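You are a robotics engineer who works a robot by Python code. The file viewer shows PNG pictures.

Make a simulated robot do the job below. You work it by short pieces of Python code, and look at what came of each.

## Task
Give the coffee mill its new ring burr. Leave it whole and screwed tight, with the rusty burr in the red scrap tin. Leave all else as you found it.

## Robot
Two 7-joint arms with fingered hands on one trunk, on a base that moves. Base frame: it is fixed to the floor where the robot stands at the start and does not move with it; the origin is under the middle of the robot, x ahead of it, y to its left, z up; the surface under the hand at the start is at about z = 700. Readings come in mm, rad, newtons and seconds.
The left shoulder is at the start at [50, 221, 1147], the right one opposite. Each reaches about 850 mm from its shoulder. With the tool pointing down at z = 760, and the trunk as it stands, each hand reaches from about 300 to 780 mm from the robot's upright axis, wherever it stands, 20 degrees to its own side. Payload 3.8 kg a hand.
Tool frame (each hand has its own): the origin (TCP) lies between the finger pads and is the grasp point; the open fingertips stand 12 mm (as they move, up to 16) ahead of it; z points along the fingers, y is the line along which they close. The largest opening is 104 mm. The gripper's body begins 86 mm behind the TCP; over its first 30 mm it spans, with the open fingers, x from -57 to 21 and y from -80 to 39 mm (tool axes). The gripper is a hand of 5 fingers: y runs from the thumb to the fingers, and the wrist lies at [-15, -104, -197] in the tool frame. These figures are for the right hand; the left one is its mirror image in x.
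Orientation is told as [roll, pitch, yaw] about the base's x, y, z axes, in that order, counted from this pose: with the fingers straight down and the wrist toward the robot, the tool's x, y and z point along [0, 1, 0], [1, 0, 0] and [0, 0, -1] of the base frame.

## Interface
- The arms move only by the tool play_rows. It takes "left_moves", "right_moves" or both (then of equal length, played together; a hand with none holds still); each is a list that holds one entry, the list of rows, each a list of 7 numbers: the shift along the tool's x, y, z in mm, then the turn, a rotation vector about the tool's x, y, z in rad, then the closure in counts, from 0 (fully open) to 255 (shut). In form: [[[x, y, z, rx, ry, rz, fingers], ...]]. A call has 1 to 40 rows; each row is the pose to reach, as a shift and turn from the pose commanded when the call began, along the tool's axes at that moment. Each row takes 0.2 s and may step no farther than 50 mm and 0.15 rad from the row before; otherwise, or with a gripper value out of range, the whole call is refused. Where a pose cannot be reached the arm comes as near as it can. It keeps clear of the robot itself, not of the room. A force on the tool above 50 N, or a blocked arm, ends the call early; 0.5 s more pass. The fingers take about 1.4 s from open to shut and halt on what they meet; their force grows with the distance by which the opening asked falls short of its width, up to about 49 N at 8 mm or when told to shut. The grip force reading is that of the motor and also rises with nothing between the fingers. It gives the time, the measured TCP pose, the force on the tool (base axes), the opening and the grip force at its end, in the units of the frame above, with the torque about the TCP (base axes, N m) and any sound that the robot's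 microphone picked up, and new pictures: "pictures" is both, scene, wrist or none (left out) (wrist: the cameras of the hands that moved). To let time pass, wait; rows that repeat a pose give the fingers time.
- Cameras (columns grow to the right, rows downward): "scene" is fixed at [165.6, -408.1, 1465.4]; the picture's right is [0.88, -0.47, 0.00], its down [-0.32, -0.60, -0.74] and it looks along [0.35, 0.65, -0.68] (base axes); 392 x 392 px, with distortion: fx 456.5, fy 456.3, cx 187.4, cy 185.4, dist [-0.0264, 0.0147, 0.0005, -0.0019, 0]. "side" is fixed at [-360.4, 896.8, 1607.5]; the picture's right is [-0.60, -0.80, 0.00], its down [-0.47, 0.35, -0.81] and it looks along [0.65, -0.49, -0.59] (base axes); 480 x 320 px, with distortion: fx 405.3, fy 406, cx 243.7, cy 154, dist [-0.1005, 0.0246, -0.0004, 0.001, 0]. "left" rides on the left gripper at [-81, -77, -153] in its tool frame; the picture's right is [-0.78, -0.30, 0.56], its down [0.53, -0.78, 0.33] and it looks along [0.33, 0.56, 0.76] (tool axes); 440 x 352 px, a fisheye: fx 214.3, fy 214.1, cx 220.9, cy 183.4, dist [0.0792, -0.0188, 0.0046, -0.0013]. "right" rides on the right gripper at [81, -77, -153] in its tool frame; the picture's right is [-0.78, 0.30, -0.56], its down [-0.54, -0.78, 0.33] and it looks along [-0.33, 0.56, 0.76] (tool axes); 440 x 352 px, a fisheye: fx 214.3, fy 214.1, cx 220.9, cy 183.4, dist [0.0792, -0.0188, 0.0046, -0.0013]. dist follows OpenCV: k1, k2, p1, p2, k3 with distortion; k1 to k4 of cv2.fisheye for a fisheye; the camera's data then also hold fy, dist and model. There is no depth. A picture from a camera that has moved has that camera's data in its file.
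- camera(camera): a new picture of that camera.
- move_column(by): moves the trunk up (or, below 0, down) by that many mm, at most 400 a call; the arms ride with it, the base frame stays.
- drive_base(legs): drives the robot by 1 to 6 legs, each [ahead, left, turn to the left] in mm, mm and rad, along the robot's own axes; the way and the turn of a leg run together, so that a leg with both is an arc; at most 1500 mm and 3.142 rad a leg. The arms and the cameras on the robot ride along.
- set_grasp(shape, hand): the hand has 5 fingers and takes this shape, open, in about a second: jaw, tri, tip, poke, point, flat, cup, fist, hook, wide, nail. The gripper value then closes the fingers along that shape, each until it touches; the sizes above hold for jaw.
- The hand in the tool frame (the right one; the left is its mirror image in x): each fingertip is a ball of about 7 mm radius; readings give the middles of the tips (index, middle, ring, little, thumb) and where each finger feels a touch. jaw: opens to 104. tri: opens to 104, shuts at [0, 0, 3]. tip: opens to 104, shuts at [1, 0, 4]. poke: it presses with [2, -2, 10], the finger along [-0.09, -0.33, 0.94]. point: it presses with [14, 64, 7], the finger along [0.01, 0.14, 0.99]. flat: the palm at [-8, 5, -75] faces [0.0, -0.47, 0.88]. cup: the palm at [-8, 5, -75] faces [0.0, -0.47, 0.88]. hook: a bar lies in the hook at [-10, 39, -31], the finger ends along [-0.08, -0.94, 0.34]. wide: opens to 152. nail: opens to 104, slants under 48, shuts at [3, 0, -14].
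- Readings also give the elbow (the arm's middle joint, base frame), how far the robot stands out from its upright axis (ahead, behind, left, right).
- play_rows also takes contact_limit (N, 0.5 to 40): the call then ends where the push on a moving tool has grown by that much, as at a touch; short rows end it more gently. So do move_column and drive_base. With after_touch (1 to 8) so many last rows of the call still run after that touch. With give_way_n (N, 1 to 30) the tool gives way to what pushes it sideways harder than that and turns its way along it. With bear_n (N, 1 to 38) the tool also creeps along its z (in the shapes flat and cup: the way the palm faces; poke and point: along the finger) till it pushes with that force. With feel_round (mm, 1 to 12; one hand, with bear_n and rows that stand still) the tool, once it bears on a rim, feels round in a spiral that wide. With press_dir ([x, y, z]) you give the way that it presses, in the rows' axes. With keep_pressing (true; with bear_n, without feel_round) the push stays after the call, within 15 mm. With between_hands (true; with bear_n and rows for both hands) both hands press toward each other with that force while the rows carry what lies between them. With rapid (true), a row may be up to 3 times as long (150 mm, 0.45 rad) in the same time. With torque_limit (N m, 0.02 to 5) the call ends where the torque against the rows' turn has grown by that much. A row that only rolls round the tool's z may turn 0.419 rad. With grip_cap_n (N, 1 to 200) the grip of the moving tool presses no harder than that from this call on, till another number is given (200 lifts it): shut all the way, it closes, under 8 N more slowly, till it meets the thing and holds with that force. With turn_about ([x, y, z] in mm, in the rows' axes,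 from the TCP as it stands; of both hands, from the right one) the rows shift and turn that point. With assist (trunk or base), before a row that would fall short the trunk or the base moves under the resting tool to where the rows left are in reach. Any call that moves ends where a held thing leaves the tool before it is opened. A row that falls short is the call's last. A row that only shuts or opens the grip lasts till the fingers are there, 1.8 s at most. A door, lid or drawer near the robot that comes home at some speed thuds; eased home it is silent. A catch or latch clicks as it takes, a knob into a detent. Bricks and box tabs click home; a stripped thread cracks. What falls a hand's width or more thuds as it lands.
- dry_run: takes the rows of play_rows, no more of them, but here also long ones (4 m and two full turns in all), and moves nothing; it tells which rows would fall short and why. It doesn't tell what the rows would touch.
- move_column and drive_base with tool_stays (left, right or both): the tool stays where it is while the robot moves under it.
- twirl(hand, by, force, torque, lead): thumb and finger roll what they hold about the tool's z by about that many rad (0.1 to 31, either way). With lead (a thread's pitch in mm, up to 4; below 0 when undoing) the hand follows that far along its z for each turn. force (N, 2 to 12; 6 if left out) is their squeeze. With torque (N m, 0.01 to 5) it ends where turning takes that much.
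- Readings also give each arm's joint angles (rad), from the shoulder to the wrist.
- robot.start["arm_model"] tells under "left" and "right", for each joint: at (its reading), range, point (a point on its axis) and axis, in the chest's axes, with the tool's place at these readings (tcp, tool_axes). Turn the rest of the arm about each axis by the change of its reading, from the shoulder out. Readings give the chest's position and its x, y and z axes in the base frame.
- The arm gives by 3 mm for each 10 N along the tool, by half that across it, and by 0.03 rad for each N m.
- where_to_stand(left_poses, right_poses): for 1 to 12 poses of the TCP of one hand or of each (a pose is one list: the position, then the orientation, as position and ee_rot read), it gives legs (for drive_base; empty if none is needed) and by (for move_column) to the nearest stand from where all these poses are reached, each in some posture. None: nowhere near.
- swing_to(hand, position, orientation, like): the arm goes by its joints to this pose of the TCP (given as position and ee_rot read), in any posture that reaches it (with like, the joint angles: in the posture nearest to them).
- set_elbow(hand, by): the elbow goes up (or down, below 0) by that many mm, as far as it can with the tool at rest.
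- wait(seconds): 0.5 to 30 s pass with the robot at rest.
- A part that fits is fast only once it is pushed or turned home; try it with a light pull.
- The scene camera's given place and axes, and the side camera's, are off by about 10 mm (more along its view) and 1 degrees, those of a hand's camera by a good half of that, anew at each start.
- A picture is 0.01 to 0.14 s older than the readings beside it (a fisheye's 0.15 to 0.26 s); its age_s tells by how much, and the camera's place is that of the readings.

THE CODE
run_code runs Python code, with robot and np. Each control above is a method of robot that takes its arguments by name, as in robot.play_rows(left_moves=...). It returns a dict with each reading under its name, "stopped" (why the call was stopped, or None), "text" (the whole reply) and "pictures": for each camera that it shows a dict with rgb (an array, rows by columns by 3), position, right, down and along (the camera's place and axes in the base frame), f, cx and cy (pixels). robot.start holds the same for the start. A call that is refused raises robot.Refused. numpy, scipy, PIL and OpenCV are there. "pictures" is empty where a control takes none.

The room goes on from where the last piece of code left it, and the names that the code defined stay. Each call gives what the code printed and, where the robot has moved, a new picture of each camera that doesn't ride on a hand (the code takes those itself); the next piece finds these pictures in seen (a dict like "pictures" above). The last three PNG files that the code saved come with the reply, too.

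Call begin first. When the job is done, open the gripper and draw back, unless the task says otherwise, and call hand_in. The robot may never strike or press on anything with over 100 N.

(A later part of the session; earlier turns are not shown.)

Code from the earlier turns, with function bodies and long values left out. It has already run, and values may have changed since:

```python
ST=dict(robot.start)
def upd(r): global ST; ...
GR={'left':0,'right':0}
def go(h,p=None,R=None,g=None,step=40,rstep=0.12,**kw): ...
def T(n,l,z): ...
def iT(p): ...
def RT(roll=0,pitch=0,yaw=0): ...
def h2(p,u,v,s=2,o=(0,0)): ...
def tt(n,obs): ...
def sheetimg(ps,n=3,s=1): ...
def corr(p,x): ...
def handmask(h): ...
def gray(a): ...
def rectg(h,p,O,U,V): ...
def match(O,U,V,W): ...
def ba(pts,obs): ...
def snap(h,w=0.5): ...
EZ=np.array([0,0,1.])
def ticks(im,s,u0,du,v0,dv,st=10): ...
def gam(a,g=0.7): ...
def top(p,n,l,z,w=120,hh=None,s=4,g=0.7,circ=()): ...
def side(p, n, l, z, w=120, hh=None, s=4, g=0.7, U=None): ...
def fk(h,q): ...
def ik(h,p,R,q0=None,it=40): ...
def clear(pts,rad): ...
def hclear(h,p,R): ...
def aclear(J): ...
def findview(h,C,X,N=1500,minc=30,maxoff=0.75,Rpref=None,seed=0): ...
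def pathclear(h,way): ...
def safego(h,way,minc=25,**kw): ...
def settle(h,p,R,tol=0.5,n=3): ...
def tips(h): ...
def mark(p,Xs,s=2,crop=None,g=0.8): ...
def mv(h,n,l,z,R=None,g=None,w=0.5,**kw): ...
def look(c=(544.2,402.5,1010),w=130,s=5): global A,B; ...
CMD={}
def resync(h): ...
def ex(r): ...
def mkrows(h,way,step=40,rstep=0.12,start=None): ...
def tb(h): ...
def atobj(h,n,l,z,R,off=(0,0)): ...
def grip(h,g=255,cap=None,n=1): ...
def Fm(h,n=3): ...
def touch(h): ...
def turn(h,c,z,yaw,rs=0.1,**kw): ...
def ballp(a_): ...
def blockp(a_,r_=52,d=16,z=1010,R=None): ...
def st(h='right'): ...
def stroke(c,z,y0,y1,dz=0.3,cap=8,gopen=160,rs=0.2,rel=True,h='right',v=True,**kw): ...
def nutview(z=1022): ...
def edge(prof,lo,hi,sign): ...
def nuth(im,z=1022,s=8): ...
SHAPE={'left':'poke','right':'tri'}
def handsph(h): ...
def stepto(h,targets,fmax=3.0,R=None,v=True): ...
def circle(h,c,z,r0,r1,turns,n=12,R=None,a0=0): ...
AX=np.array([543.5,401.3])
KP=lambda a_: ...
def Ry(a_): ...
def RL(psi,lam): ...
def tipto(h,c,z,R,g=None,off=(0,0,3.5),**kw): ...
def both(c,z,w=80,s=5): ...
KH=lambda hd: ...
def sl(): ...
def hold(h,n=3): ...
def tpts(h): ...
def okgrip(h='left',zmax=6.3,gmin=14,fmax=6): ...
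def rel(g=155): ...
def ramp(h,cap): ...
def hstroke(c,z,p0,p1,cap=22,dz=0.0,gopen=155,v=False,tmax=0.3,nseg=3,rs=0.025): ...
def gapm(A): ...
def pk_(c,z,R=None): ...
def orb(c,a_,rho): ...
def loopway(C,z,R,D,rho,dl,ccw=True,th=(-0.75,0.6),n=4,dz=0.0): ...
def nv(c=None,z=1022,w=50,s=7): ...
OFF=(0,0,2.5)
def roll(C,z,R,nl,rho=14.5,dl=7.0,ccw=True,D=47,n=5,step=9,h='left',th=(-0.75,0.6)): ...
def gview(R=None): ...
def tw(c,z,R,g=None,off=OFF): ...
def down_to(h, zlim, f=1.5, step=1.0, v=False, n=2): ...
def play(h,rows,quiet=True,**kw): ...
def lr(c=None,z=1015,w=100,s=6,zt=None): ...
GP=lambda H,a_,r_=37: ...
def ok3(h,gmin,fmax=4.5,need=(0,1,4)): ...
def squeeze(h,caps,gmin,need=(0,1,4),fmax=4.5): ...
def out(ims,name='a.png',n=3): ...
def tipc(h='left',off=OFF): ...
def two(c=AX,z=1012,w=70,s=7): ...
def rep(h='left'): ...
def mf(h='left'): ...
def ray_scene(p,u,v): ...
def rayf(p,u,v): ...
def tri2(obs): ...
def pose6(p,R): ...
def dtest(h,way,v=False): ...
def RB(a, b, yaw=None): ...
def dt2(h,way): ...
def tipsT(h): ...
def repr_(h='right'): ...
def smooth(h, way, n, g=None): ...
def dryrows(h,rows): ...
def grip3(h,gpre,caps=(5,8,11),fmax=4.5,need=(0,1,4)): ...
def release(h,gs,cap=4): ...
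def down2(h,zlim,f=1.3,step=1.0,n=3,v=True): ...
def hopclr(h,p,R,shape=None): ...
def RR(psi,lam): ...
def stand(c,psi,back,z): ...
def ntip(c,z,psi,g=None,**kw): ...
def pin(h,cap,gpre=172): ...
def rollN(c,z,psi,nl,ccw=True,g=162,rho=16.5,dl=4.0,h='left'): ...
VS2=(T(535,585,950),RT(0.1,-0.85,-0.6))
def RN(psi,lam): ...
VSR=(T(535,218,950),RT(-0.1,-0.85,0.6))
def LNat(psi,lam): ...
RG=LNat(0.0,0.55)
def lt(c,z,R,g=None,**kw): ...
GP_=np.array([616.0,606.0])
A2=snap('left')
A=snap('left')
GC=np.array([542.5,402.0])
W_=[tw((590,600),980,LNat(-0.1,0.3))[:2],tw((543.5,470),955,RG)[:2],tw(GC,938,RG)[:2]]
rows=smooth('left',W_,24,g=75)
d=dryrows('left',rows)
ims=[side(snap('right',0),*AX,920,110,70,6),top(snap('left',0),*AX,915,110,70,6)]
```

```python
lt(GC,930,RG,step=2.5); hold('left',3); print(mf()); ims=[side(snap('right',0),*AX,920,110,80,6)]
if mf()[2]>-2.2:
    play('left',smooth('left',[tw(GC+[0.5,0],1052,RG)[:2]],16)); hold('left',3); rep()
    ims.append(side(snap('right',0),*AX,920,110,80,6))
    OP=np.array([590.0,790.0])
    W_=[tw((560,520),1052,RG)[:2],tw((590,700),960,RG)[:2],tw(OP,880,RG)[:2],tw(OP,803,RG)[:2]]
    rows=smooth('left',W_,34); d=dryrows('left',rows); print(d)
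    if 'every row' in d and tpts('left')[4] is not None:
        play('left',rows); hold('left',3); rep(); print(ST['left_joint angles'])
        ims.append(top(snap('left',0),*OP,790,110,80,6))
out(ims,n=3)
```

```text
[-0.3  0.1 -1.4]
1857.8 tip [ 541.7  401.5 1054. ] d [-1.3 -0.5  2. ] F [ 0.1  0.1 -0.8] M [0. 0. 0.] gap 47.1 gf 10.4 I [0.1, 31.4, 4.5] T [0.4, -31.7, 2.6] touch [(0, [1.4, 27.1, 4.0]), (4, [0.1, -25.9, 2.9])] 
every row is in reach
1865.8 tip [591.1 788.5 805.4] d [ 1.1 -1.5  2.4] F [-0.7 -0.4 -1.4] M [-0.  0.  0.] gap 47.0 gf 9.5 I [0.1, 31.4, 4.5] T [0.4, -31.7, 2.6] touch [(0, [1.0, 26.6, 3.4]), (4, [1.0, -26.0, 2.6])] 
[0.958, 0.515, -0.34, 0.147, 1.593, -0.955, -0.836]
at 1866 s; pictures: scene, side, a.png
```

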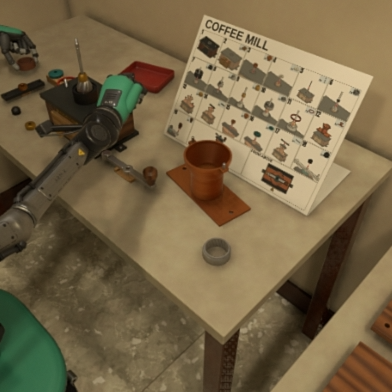

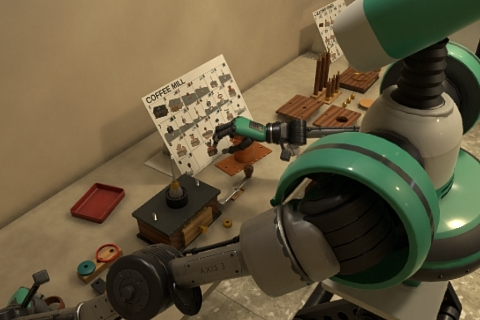

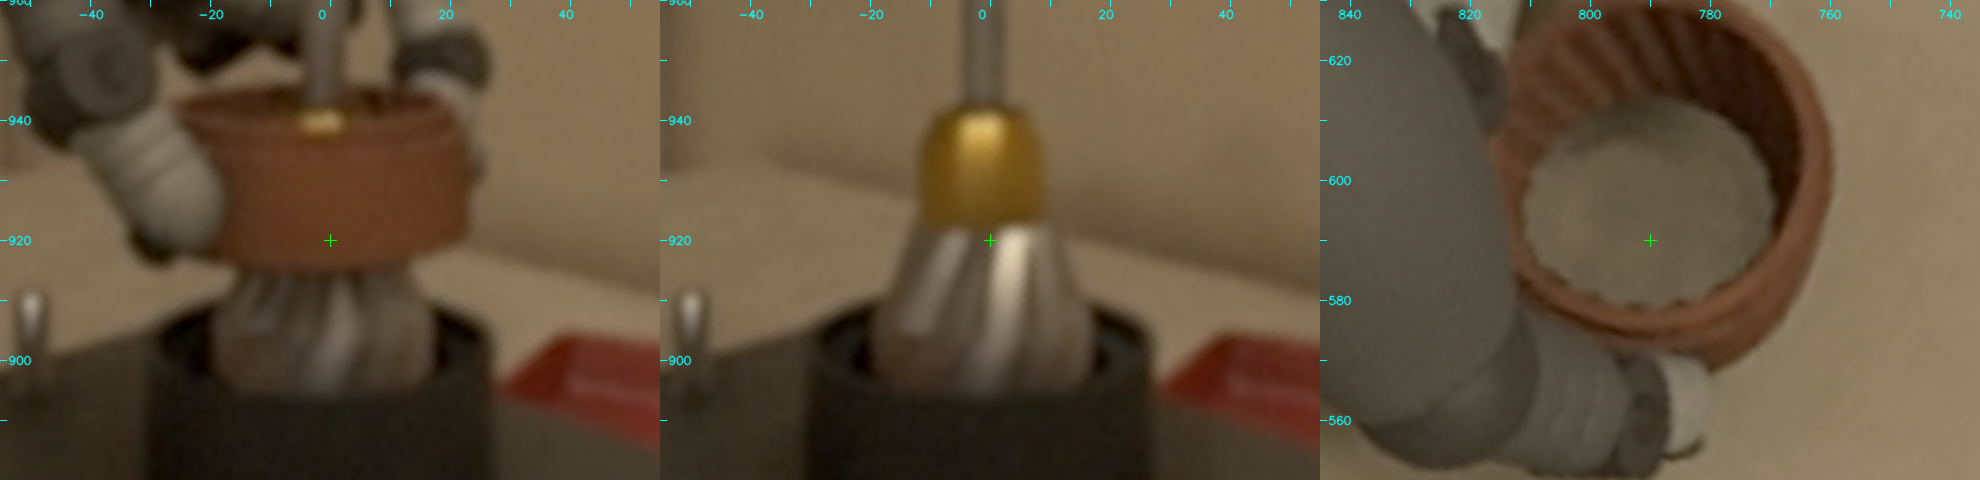

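```python
OP=np.array([555.0,770.0])
play('left',smooth('left',[tw(OP,803,RG)[:2],tw(OP,795,RG)[:2]],10)); 
down2('left',784,f=1.8); rep(); OLDP=tipc()
release('left',(112,80),cap=4); rep()
lt(OP,850,RG,step=6)
W_=[tw((560,640),980,LNat(-0.1,0.3))[:2],(T(590,470,1010),RT(0,-0.1,-0.1))]
rows=smooth('left',W_,20); d=dryrows('left',rows); print(d)
if 'every row' in d: play('left',rows); hold('left',1)
A=snap('left'); out([top(A,*AX,902,90,90,8,circ=(27,30))]); print(iT(A['position']))
```

```text
touch: cmd z 790.1 F [-0.6  0.5  2.5] F0 -1.26 [(793.9, -1.69), (794.0, -1.22), (793.8, -1.04), (793.5, -0.33), (793.0, 2.47)]
1875.6 tip [555.5 770.  790.9] d [0.5 0.  2.9] F [-0.2  0.1  1.7] M [ 0. -0.  0.] gap 46.9 gf 10.2 I [0.1, 31.4, 4.5] T [-0.7, -31.8, 3.6] touch [(0, [-0.1, 26.2, 3.8]), (4, [0.9, -26.5, 3.1])] 
1879.8 tip [555.5 770.1 790.7] d [0.5 0.1 2.7] F [ 0.3 -0.3 -0.3] M [0. 0. 0.] gap 72.0 gf 0.0 I [0.2, 41.6, 4.4] T [0.8, -43.2, 2.8] touch [(4, [4.8, -46.7, 10.9])] 
every row is in reach
[ 484.5  394.8 1153.4]
at 1888 s; pictures: scene, side, a.png
```

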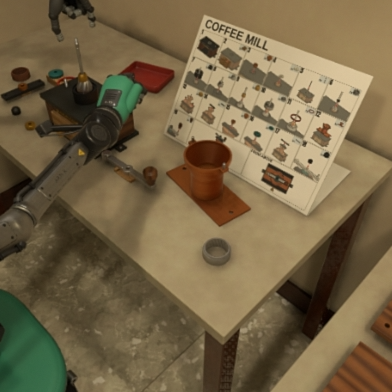

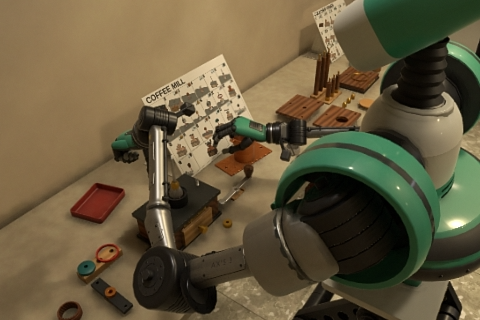

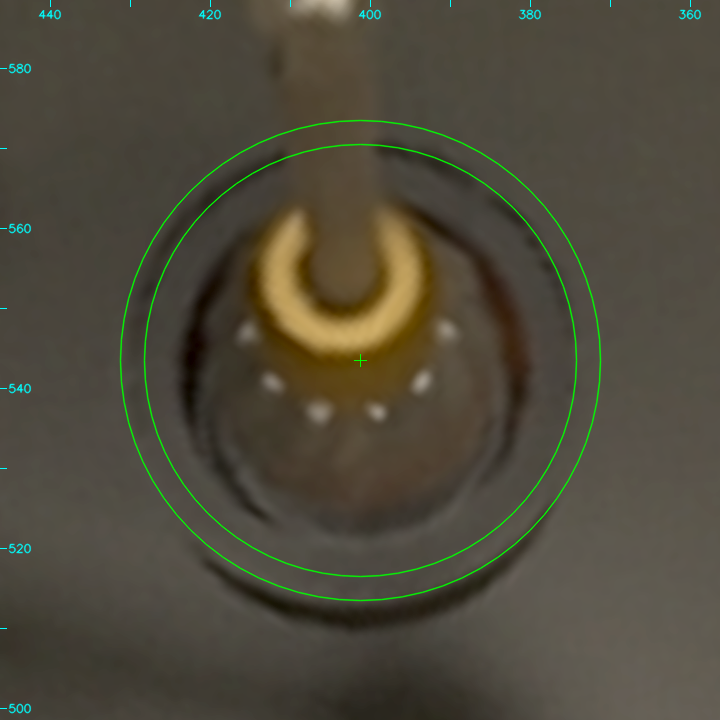

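```python
OLDP=np.array([555.5,770.0])
VS3=(T(535,585,905),RT(0.1,-0.85,-0.6))
rows=smooth('left',[(T(570,580,1000),RT(0,-0.4,-0.3)),VS3],20,g=200); d=dryrows('left',rows); print(d,pathclear('left',[(T(570,580,1000),RT(0,-0.4,-0.3),200),(VS3[0],VS3[1],200)]))
play('left',rows); hold('left',1)
RB_=RN(0.0,0.55); NB=np.array([463.5,-95.5])
rows=smooth('right',[(T(470,120,1000),RT(0,-0.3,0.2)),(T(455,-60,960),RN(0,0.3))],22); d=dryrows('right',rows); print(d)
play('right',rows); hold('right',1)
r=robot.set_grasp(shape='tip',hand='right'); upd(r); resync('right'); GR['right']=0; SHAPE['right']='tip'
def rt(c,z,R,g=None,**kw): return tipto('right',c,z,R,g,off=OFF,**kw)
rows=smooth('right',[tw(NB,900,RB_)[:2],tw(NB,820,RB_)[:2]],14,g=75); d=dryrows('right',rows); print(d)
play('right',rows); hold('right',2); rep('right')
B=snap('right'); out([top(B,*NB,802,110,110,6,circ=(24,27))]); print([tipsT('right')[i] for i in (0,4)],iT(B['position']))
```

```text
clear hand 70 bridgep arm 123 bridgep ikerr 0.0
every row is in reach (np.float64(69.93128883189166), np.float64(122.82113355714435), np.float64(0.0001705029415911693))
every row is in reach
every row is in reach
1902.4 tip [462.  -95.7 821.4] d [-1.5 -0.2  1.4] F [-0.1 -0.6  0. ] M [-0.  0. -0.] gap 75.2 gf 0.0 I [0.4, 44.0, 4.6] T [-0.3, -45.2, 2.9] touch [] 
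[array([506. , -94.3, 819.9]), array([416.8, -95.9, 820.8])] [ 387.9 -103.5  993.1]
at 1903 s; pictures: scene, side, a.png
```

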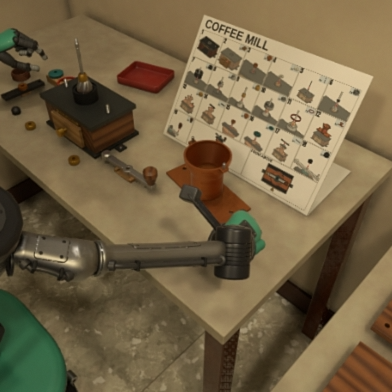

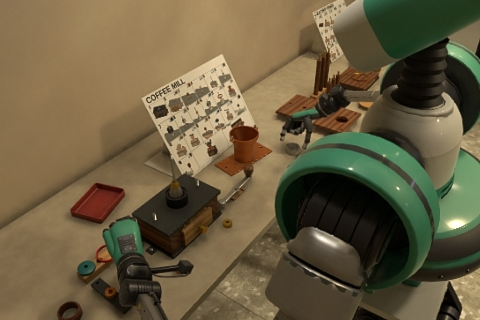

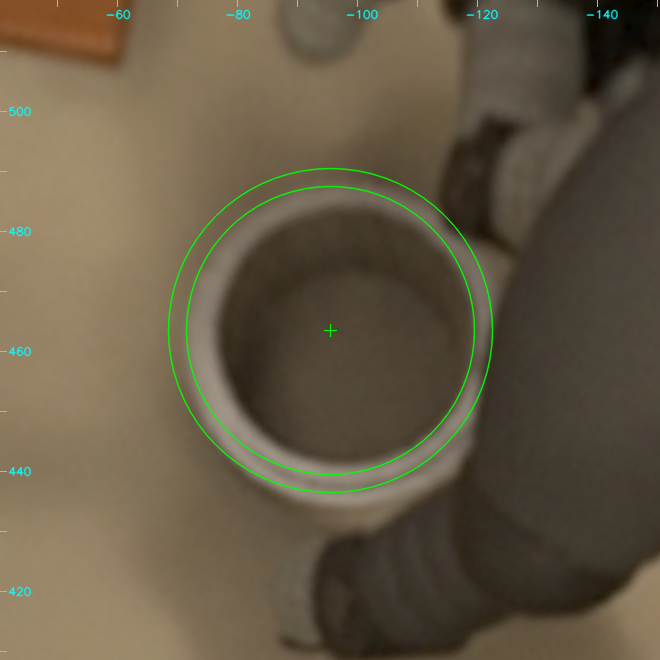

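```python
NB=np.array([464.8,-98.0])
rt(NB,802,RB_,85,step=5); rt(NB,790.5,RB_,85,step=3); hold('right',3); rep('right')
ims=[top(snap('right',0),462.7,-97.7,802,110,110,5,circ=(24,27))]
PW=54
if np.linalg.norm(mf('right'))<2 and pin('right',10,gpre=105):
    rep('right'); NEW=dict(tip=tipc('right'),touch=tpts('right'))
    ims.append(top(snap('right',0),462.7,-97.7,802,110,110,5,circ=(24,27)))
    rt(NB,800,RB_,step=2); hold('right',4); rep('right'); print(mf('right')); ims.append(top(snap('right',0),462.7,-97.7,811.5,110,110,5,circ=(24,27)))
out(ims)
```

```text
1905.8 tip [463.8 -99.3 791.3] d [-1.  -1.3  0.8] F [ 0.1 -0.3  0. ] M [-0.1 -0.  -0. ] gap 69.5 gf 0.0 I [-0.1, 41.4, 4.1] T [0.7, -43.3, 3.4] touch [] 
1910.2 tip [463.8 -99.4 791.3] d [-1.  -1.4  0.8] F [-0.2  0.6 -0.6] M [ 0.  -0.   0.1] gap 47.2 gf 10.2 I [0.0, 29.4, 3.9] T [-0.9, -33.0, 3.2] touch [(0, [0.0, 25.9, 3.9]), (4, [0.1, -28.2, 3.2])] 
1912.7 tip [462.5 -98.9 801.4] d [-2.3 -0.9  1.4] F [-0.5  0.5 -1.4] M [0. 0. 0.] gap 47.2 gf 10.0 I [0.0, 29.4, 3.9] T [-0.9, -33.0, 3.2] touch [(0, [0.0, 26.6, 4.0]), (4, [-1.5, -27.8, 3.1])] 
[-0.2 -0.2 -1.2]
at 1913 s; pictures: scene, side, a.png
```

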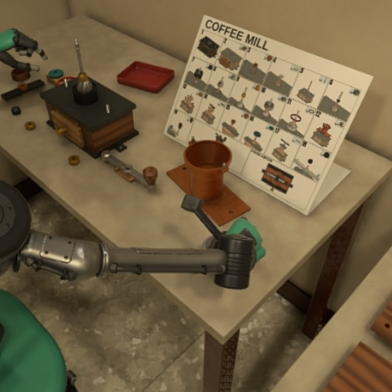

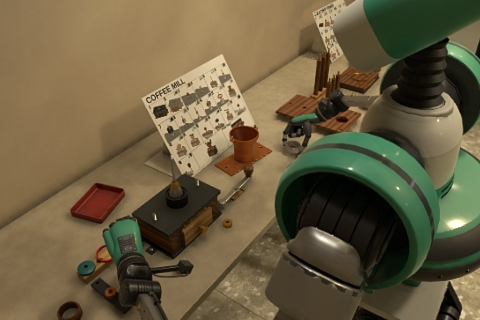

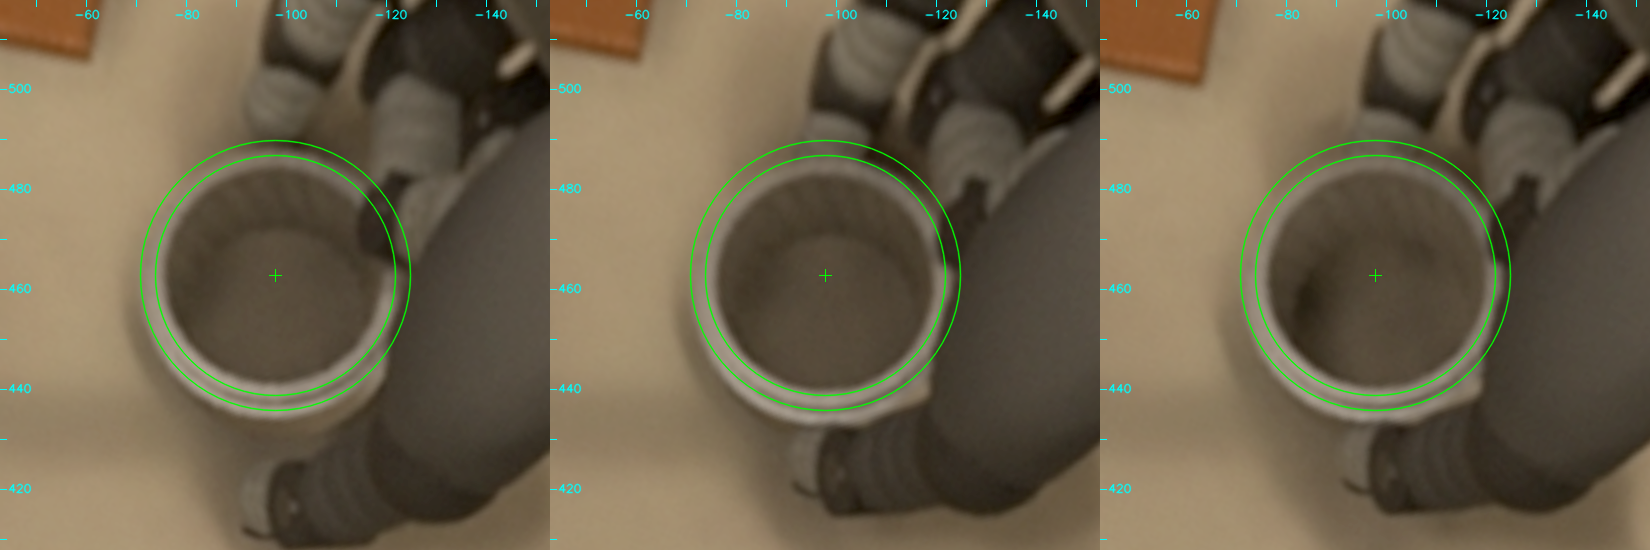

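```python
NC=np.array([544.5,401.5])
W_=[tw((465,-90),950,RB_)[:2],tw((490,150),1055,RB_)[:2],tw(NC,1058,RB_)[:2]]
rows=smooth('right',W_,32); d=dryrows('right',rows); print(d)
if 'every row' in d:
    play('right',rows); hold('right',2); rep('right')
    B=snap('right',0); ims=[top(B,*AX,1030,90,90,6)]
    if tpts('right')[4] is not None:
        play('right',smooth('right',[tw(NC,945,RB_)[:2]],16)); hold('right',3); rep('right')
        B=snap('right',0); A=snap('left',0); ims+=[top(B,*AX,945,90,90,6),side(A,*AX,925,90,90,6)]; print(iT(A['position']),iT(B['position']))
    out(ims)
```

```text
every row is in reach
1920.1 tip [ 547.1  400.6 1060.3] d [ 2.6 -0.9  2.3] F [ 0.4 -1.3 -0.4] M [ 0. -0.  0.] gap 47.2 gf 10.3 I [-0.7, 30.4, 3.3] T [0.7, -33.1, 3.0] touch [(0, [-2.0, 25.1, 3.8]), (4, [-0.1, -28.3, 2.3])] 
1924.2 tip [544.3 399.5 947.4] d [-0.2 -2.   2.4] F [-0.4  0.1 -1.7] M [-0. -0.  0.] gap 47.2 gf 9.9 I [0.2, 30.0, 3.8] T [0.7, -33.1, 3.0] touch [(0, [-0.7, 26.6, 4.4]), (4, [0.3, -28.6, 3.0])] 
[345.7 593.4 938.2] [ 471.3  392.8 1119.8]
at 1924 s; pictures: scene, side, a.png
```

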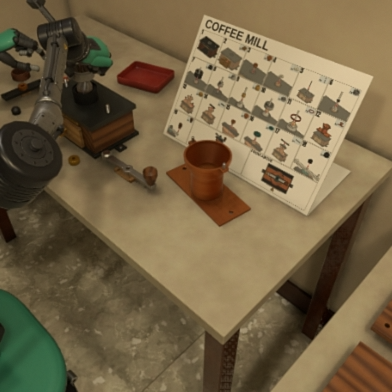

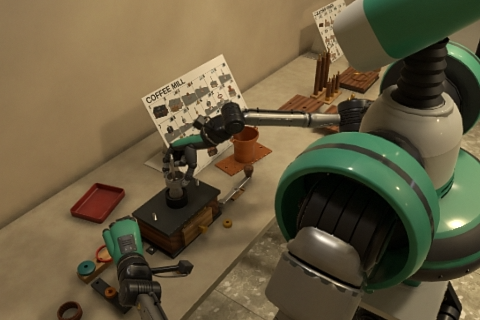

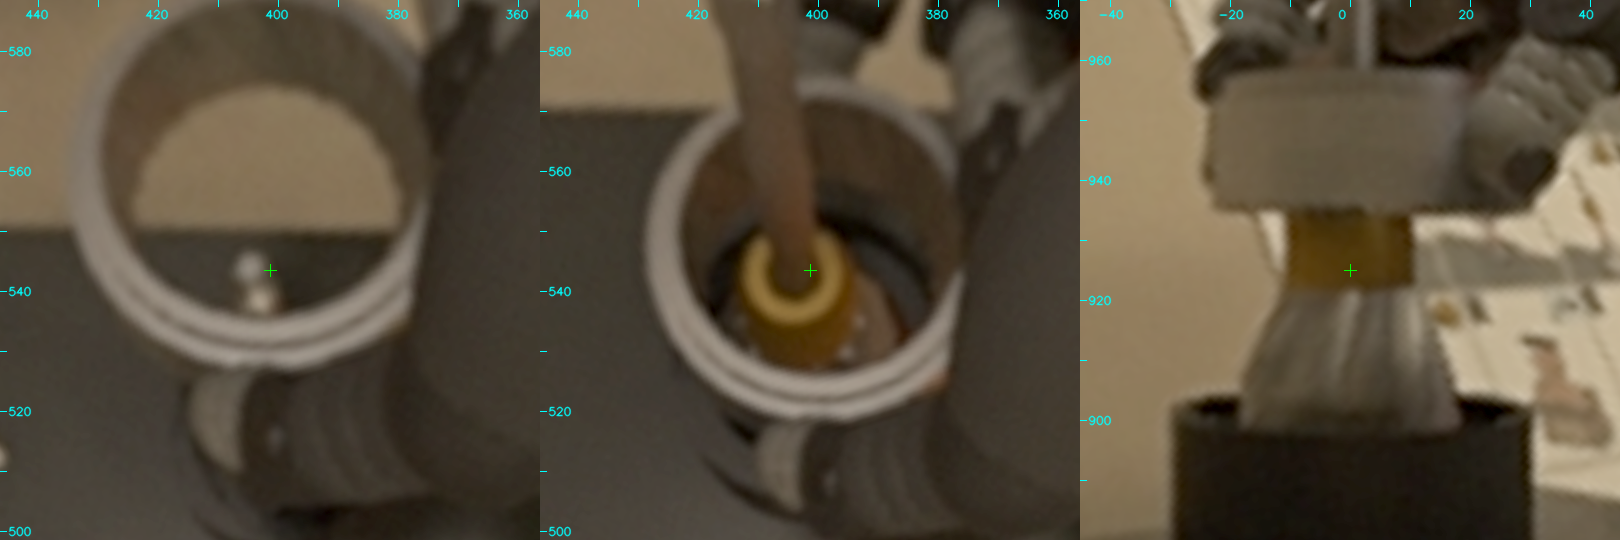

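```python
NC=np.array([545.0,405.0])
rt(NC,930,RB_,step=3); rt(NC,916.5,RB_,step=2); hold('right',3); rep('right')
B=snap('right',0); A=snap('left',0); out([top(B,*AX,928,90,90,7),side(A,*AX,915,90,90,7)])
```

```text
1928.7 tip [545.8 404.7 918.7] d [ 0.8 -0.3  2.2] F [ 0.2  0.6 -1.2] M [-0. -0. -0.] gap 47.2 gf 9.9 I [0.2, 30.0, 3.8] T [1.3, -33.4, 3.3] touch [(0, [-0.4, 26.7, 4.3]), (4, [0.0, -27.6, 3.0])]
at 1929 s; pictures: scene, side, a.png
```

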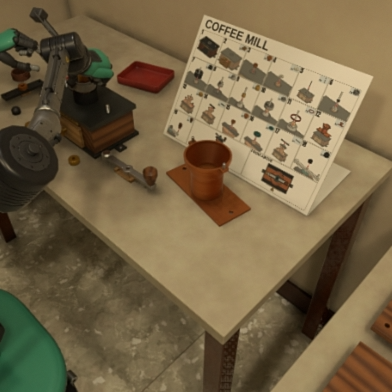

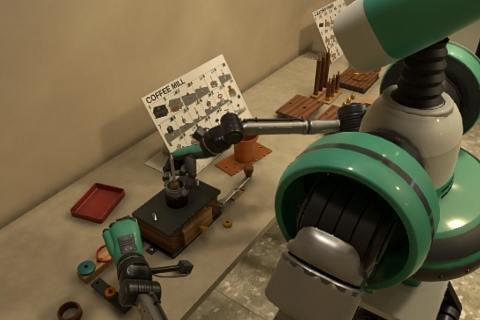

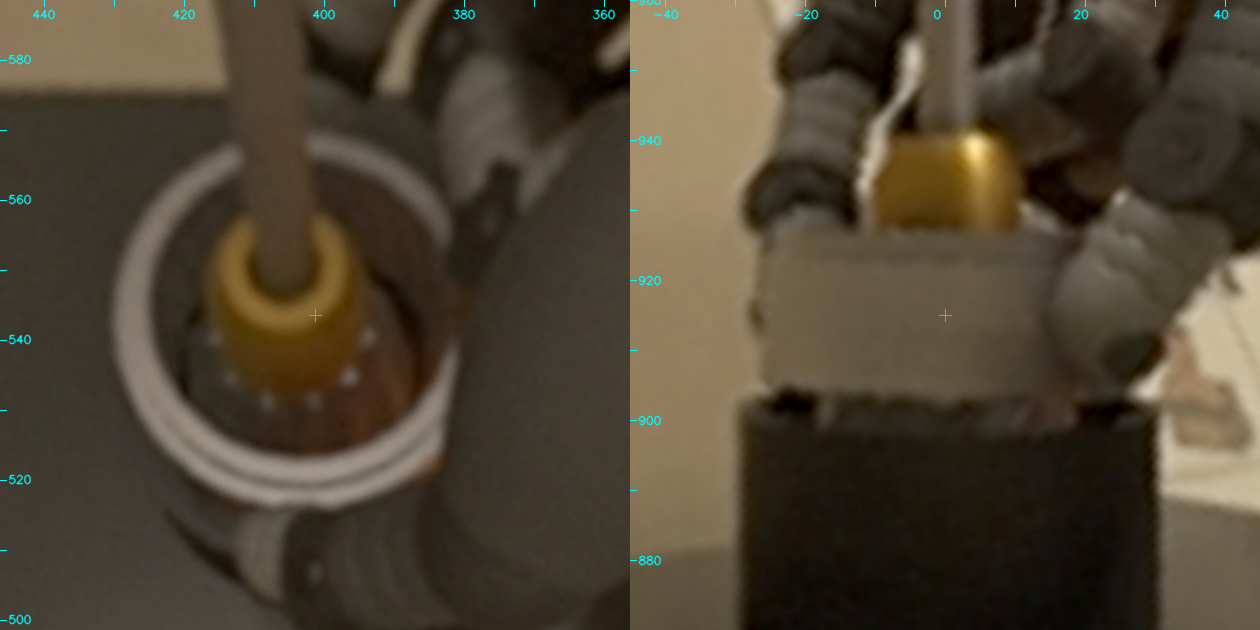

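```python
NC=np.array([544.2,405.8])
rt(NC,915.5,RB_,step=2)
down2('right',905,f=2.5,step=1.0); rep('right')
B=snap('right',0); A=snap('left',0); out([top(B,*AX,921,90,90,7),side(A,*AX,915,90,90,7)])
```

```text
touch: cmd z 909.6 F [0.7 0.1 2.4] F0 -1.46 [(915.1, -1.05), (914.8, -1.35), (912.8, -1.62), (912.4, 0.32), (912.1, 2.43)]
1937.4 tip [545.2 404.7 910. ] d [ 1.  -1.1  2.5] F [1.3 0.4 3.1] M [ 0. -0.  0.] gap 47.2 gf 10.2 I [0.2, 30.0, 3.8] T [1.3, -33.4, 3.3] touch [(0, [0.1, 26.4, 4.4]), (4, [0.5, -27.7, 3.5])]
at 1937 s; pictures: scene, side, a.png
```

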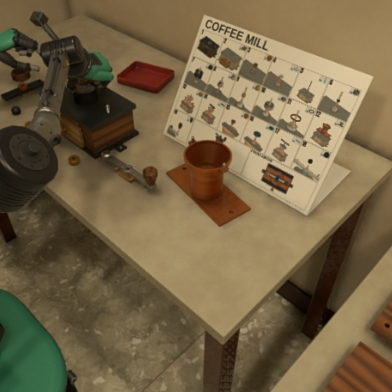

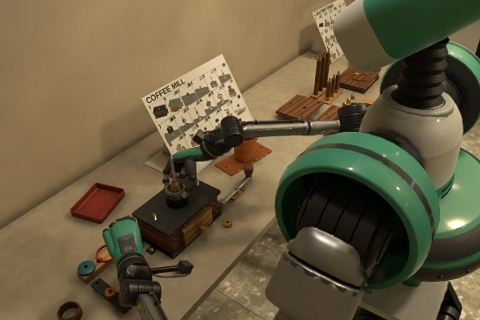

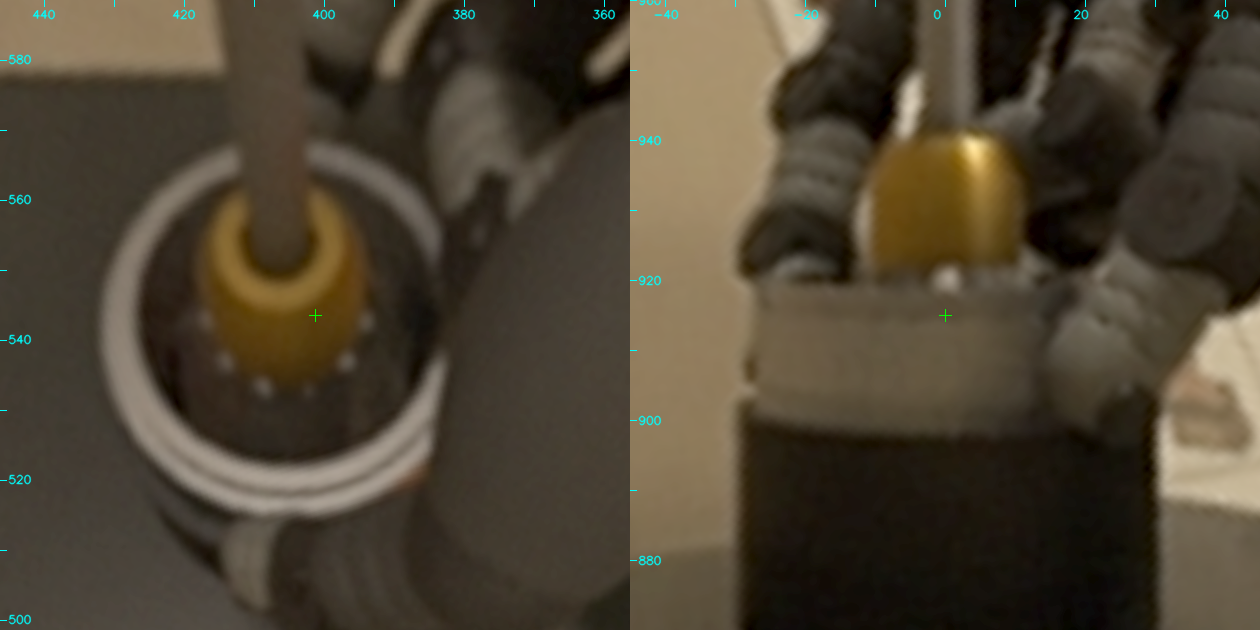

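```python
go('right',CMD['right'][0]+EZ*1.0,CMD['right'][1],None)
release('right',(112,80),cap=4); rep('right')
W_=[tw(NC,930,RB_)[:2],tw((540,330),965,RB_)[:2],(T(530,240,990),RT(-0.05,-0.4,0.3)),VSR]
rows=smooth('right',W_,28); d=dryrows('right',rows); print(d)
if 'every row' in d: play('right',rows); hold('right',1)
B=snap('right'); A=snap('left',0); out([side(B,*AX,920,110,70,6),side(A,*AX,920,110,70,6)])
```

```text
1941.6 tip [545.2 404.7 910.4] d [ 1.  -1.1  1.9] F [ 0.  -0.6  0.1] M [ 0. -0.  0.] gap 71.4 gf 0.1 I [0.1, 42.1, 4.5] T [0.8, -44.1, 3.1] touch [] 
every row is in reach
at 1948 s; pictures: scene, side, a.png
```

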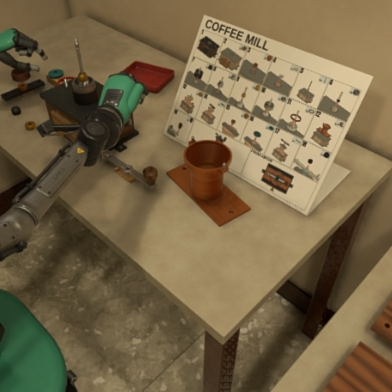

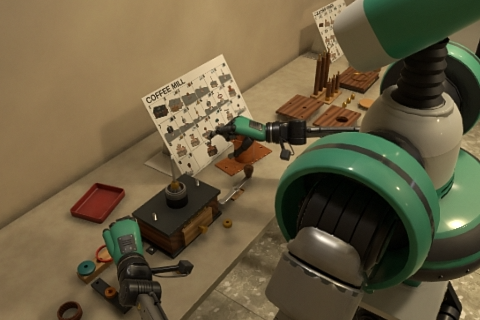

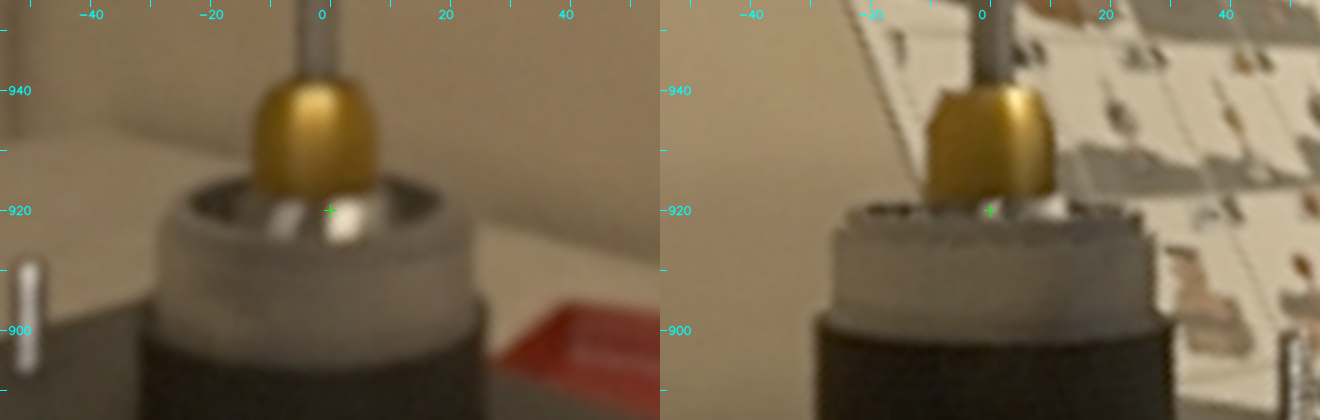

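```python
RG2=LNat(0.0,0.48); GK=np.array([613.3,605.5])
W_=[(T(570,600,930),RT(0,-0.4,-0.3)),tw(GK,900,RG2)[:2],tw(GK,825,RG2)[:2]]
rows=smooth('left',W_,24,g=70); d=dryrows('left',rows); print(d)
play('left',rows); hold('left',2); rep()
A=snap('left'); out([top(A,*GK,806.5,110,110,6,circ=(29.75,))]); print([tipsT('left')[i] for i in (0,4)],iT(A['position']))
```

```text
every row is in reach
1954.0 tip [614.5 604.8 826.2] d [ 1.1 -0.7  1.2] F [-0.1 -0.5  0.5] M [0. 0. 0.] gap 73.5 gf 0.0 I [-0.5, 44.1, 3.8] T [0.0, -45.7, 3.2] touch [] 
[array([658.6, 603.6, 825.7]), array([568.8, 604.8, 825.2])] [530.7 601.4 999.9]
at 1955 s; pictures: scene, side, a.png
```

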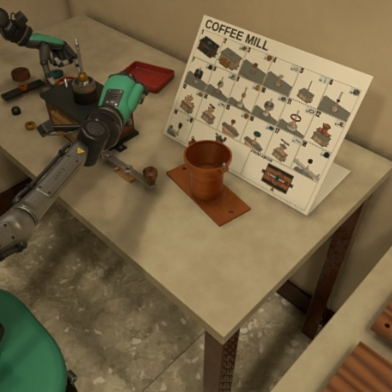

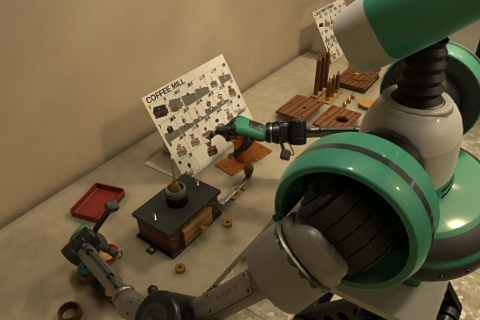

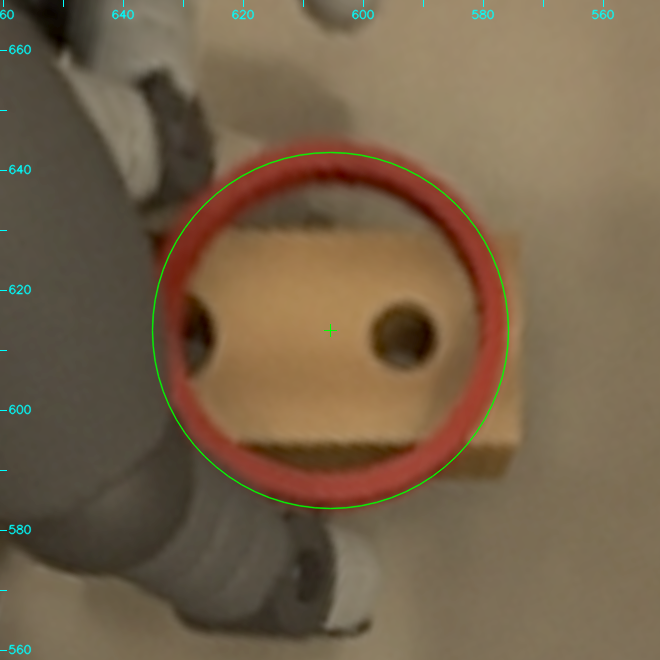

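```python
GK=np.array([613.8,606.3])
lt(GK,810,RG2,80,step=4); lt(GK,802.3,RG2,80,step=3); hold('left',3); rep()
if np.linalg.norm(mf())<2:
    play('left',[[0,0,0,0,0,0,95]],grip_cap_n=4); play('left',[[0,0,0,0,0,0,255]],grip_cap_n=4); hold('left',3); rep(); t=tpts('left'); GK2=dict(tip=tipc(),touch=t)
    if t[0] is not None and t[4] is not None and np.linalg.norm(mf())<4:
        play('left',[[0,0,0,0,0,0,255]]*2,grip_cap_n=5)
        lt(GK,812,RG2,step=2); hold('left',3); rep(); ims=[top(snap('left',0),614.8,606,816,110,110,5,circ=(29.75,))]
        GC=np.array([543.0,402.0])
        W_=[tw(GK,930,RG2)[:2],tw((580,520),1048,RG2)[:2],tw(GC,1050,RG2)[:2]]
        rows=smooth('left',W_,28); d=dryrows('left',rows); print(d)
        if 'every row' in d and tpts('left')[4] is not None:
            play('left',rows); hold('left',2); rep(); ims.append(side(snap('right',0),*AX,1030,110,110,5))
        out(ims)
```

```text
1957.2 tip [615.1 606.2 804.4] d [ 1.3 -0.1  2.1] F [0.1 0.7 1.4] M [0. 0. 0.] gap 70.1 gf 0.1 I [0.1, 42.6, 4.8] T [-0.4, -44.7, 2.9] touch [] 
1959.8 tip [615.1 606.2 804.6] d [ 1.3 -0.1  2.3] F [0.5 0.8 0.7] M [-0. -0. -0.] gap 55.0 gf 3.9 I [0.1, 33.3, 4.2] T [0.5, -36.4, 3.2] touch [(0, [0.1, 29.1, 4.0]), (4, [0.4, -30.2, 3.2])] 
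1962.5 tip [615.4 606.2 813.9] d [ 1.6 -0.1  1.9] F [0.  0.7 0. ] M [0. 0. 0.] gap 54.2 gf 5.7 I [0.1, 33.3, 4.2] T [0.3, -35.5, 3.1] touch [(0, [0.1, 29.2, 4.1]), (4, [1.5, -29.8, 2.7])] 
every row is in reach
1969.2 tip [ 542.7  402.4 1052.6] d [-0.3  0.4  2.6] F [0.8 0.3 0.5] M [ 0.  0. -0.] gap 53.5 gf 4.7 I [0.2, 33.7, 3.3] T [-0.5, -34.8, 2.6] touch [(0, [-0.8, 29.8, 3.5]), (4, [-0.8, -29.5, 1.9])]
at 1969 s; pictures: scene, side, a.png
```

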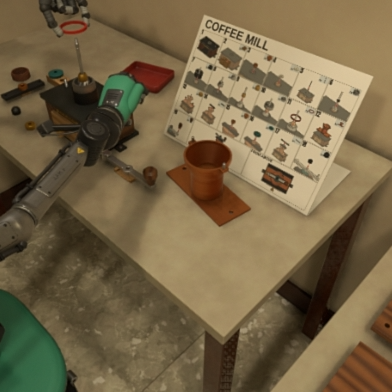

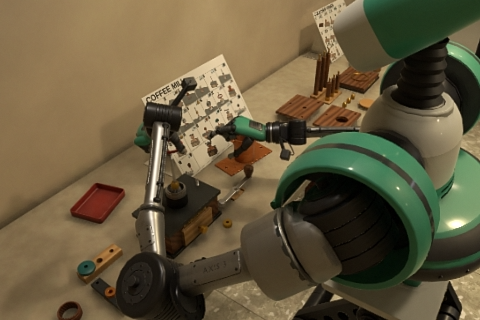

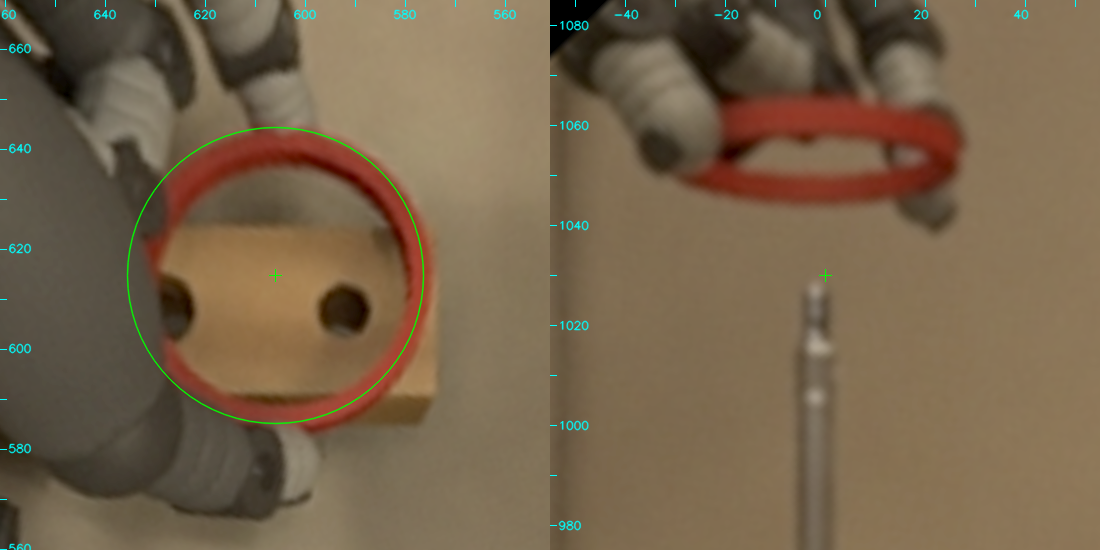

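```python
play('left',smooth('left',[tw(GC,960,RG2)[:2]],12)); hold('left',2); print(mf())
lt(GC,924.5,RG2,step=3); hold('left',3); rep()
B=snap('right',0); A=snap('left',0); out([top(A,*AX,921,90,90,7),side(B,*AX,920,90,90,7)]); print(iT(A['position']))
```

```text
[ 0.4 -0.4  0.1]
1975.9 tip [543.8 402.5 927.3] d [0.8 0.5 2.8] F [0.  1.1 0.6] M [0. 0. 0.] gap 53.9 gf 5.2 I [0.2, 33.7, 3.3] T [0.4, -36.2, 3.7] touch [(0, [-0.3, 29.2, 3.3]), (4, [0.4, -29.7, 2.8])] 
[ 460.2  399.2 1102.7]
at 1976 s; pictures: scene, side, a.png
```

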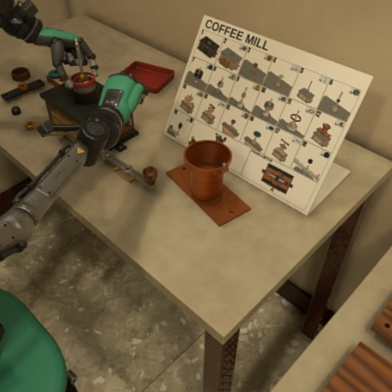

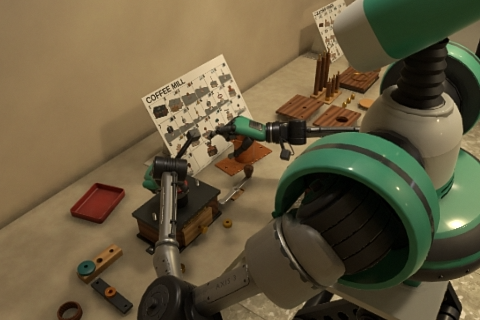

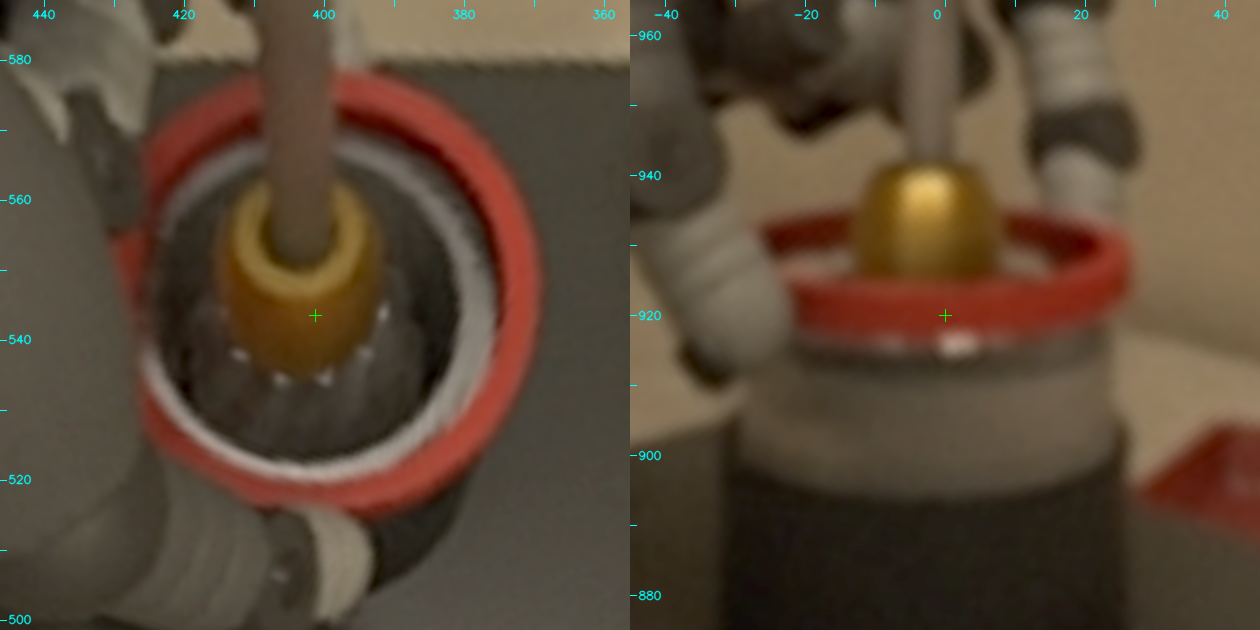

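```python
GC=np.array([544.2,403.6])
lt(GC,922.5,RG2,step=2)
down2('left',913,f=1.2,step=1.0,n=4); rep()
B=snap('right',0); A=snap('left',0); out([top(A,*AX,921,90,90,7),side(B,*AX,920,90,90,7)])
```

```text
touch: cmd z 918.7 F [-0.1 -0.   1.5] F0 -0.02 [(926.3, 0.07), (923.2, -0.44), (922.8, 0.05), (921.8, -0.12), (921.0, 1.5)]
1984.3 tip [543.5 402.7 918.8] d [-0.7 -0.9  2.3] F [ 0.9 -0.6  1.3] M [-0. -0.  0.] gap 53.7 gf 4.9 I [0.2, 33.7, 3.3] T [-0.4, -35.4, 2.8] touch [(0, [-1.5, 29.2, 3.4]), (4, [0.2, -29.2, 3.2])]
at 1984 s; pictures: scene, side, a.png
```

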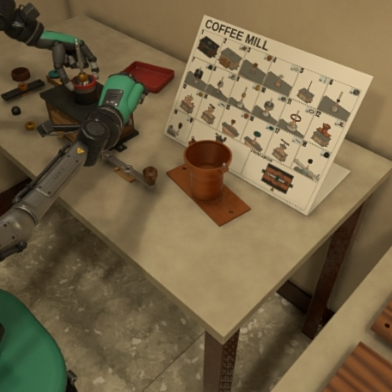

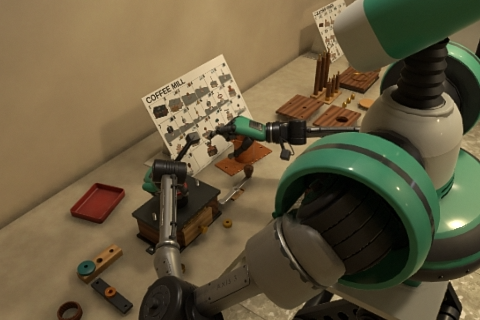

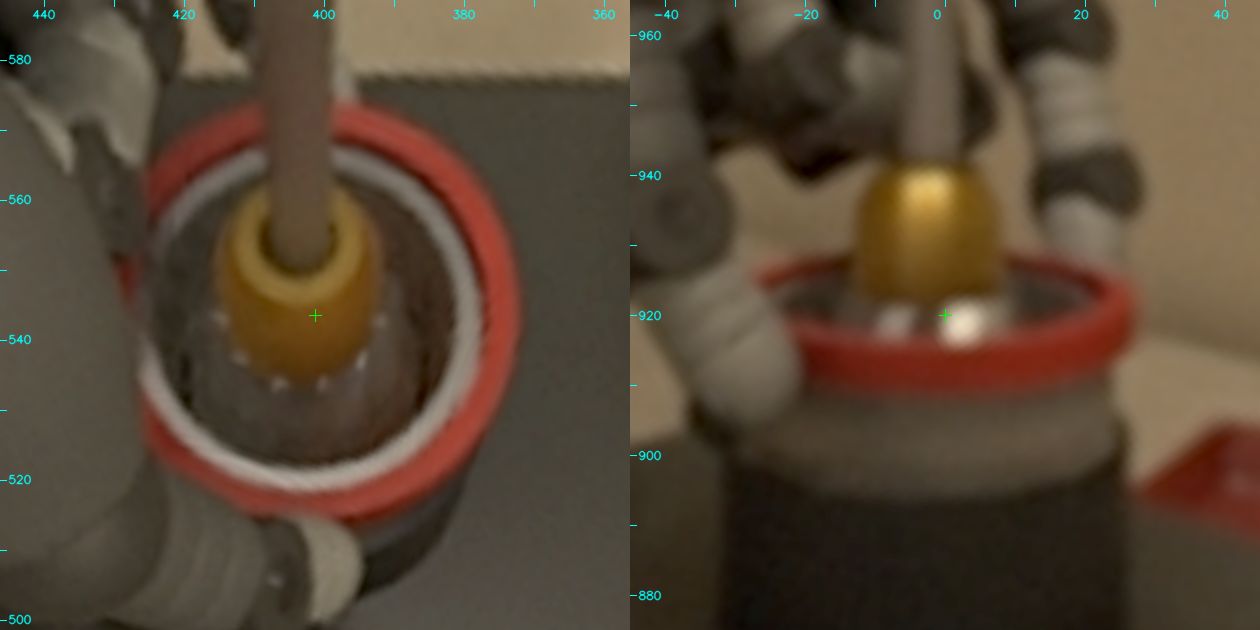

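```python
release('left',(100,70),cap=3); rep()
W_=[tw(GC,935,RG2)[:2],tw((545,480),970,RG2)[:2],(T(540,570,985),RT(0.05,-0.4,-0.3)),VS2]
rows=smooth('left',W_,28); d=dryrows('left',rows); print(d)
if 'every row' in d: play('left',rows); play('left',[[0,0,0,0,0,0,200]]); hold('left',1)
A=snap('left'); B=snap('right',0); out([side(A,*AX,910,90,80,8),side(B,*AX,920,110,70,6)])
```

```text
1987.5 tip [544.  403.7 917.3] d [-0.2  0.1  0.8] F [ 0.7 -0.2  0.1] M [-0. -0.  0.] gap 76.4 gf 0.1 I [-0.2, 45.0, 4.0] T [-0.2, -44.5, 2.6] touch [] 
every row is in reach
at 1996 s; pictures: scene, side, a.png
```

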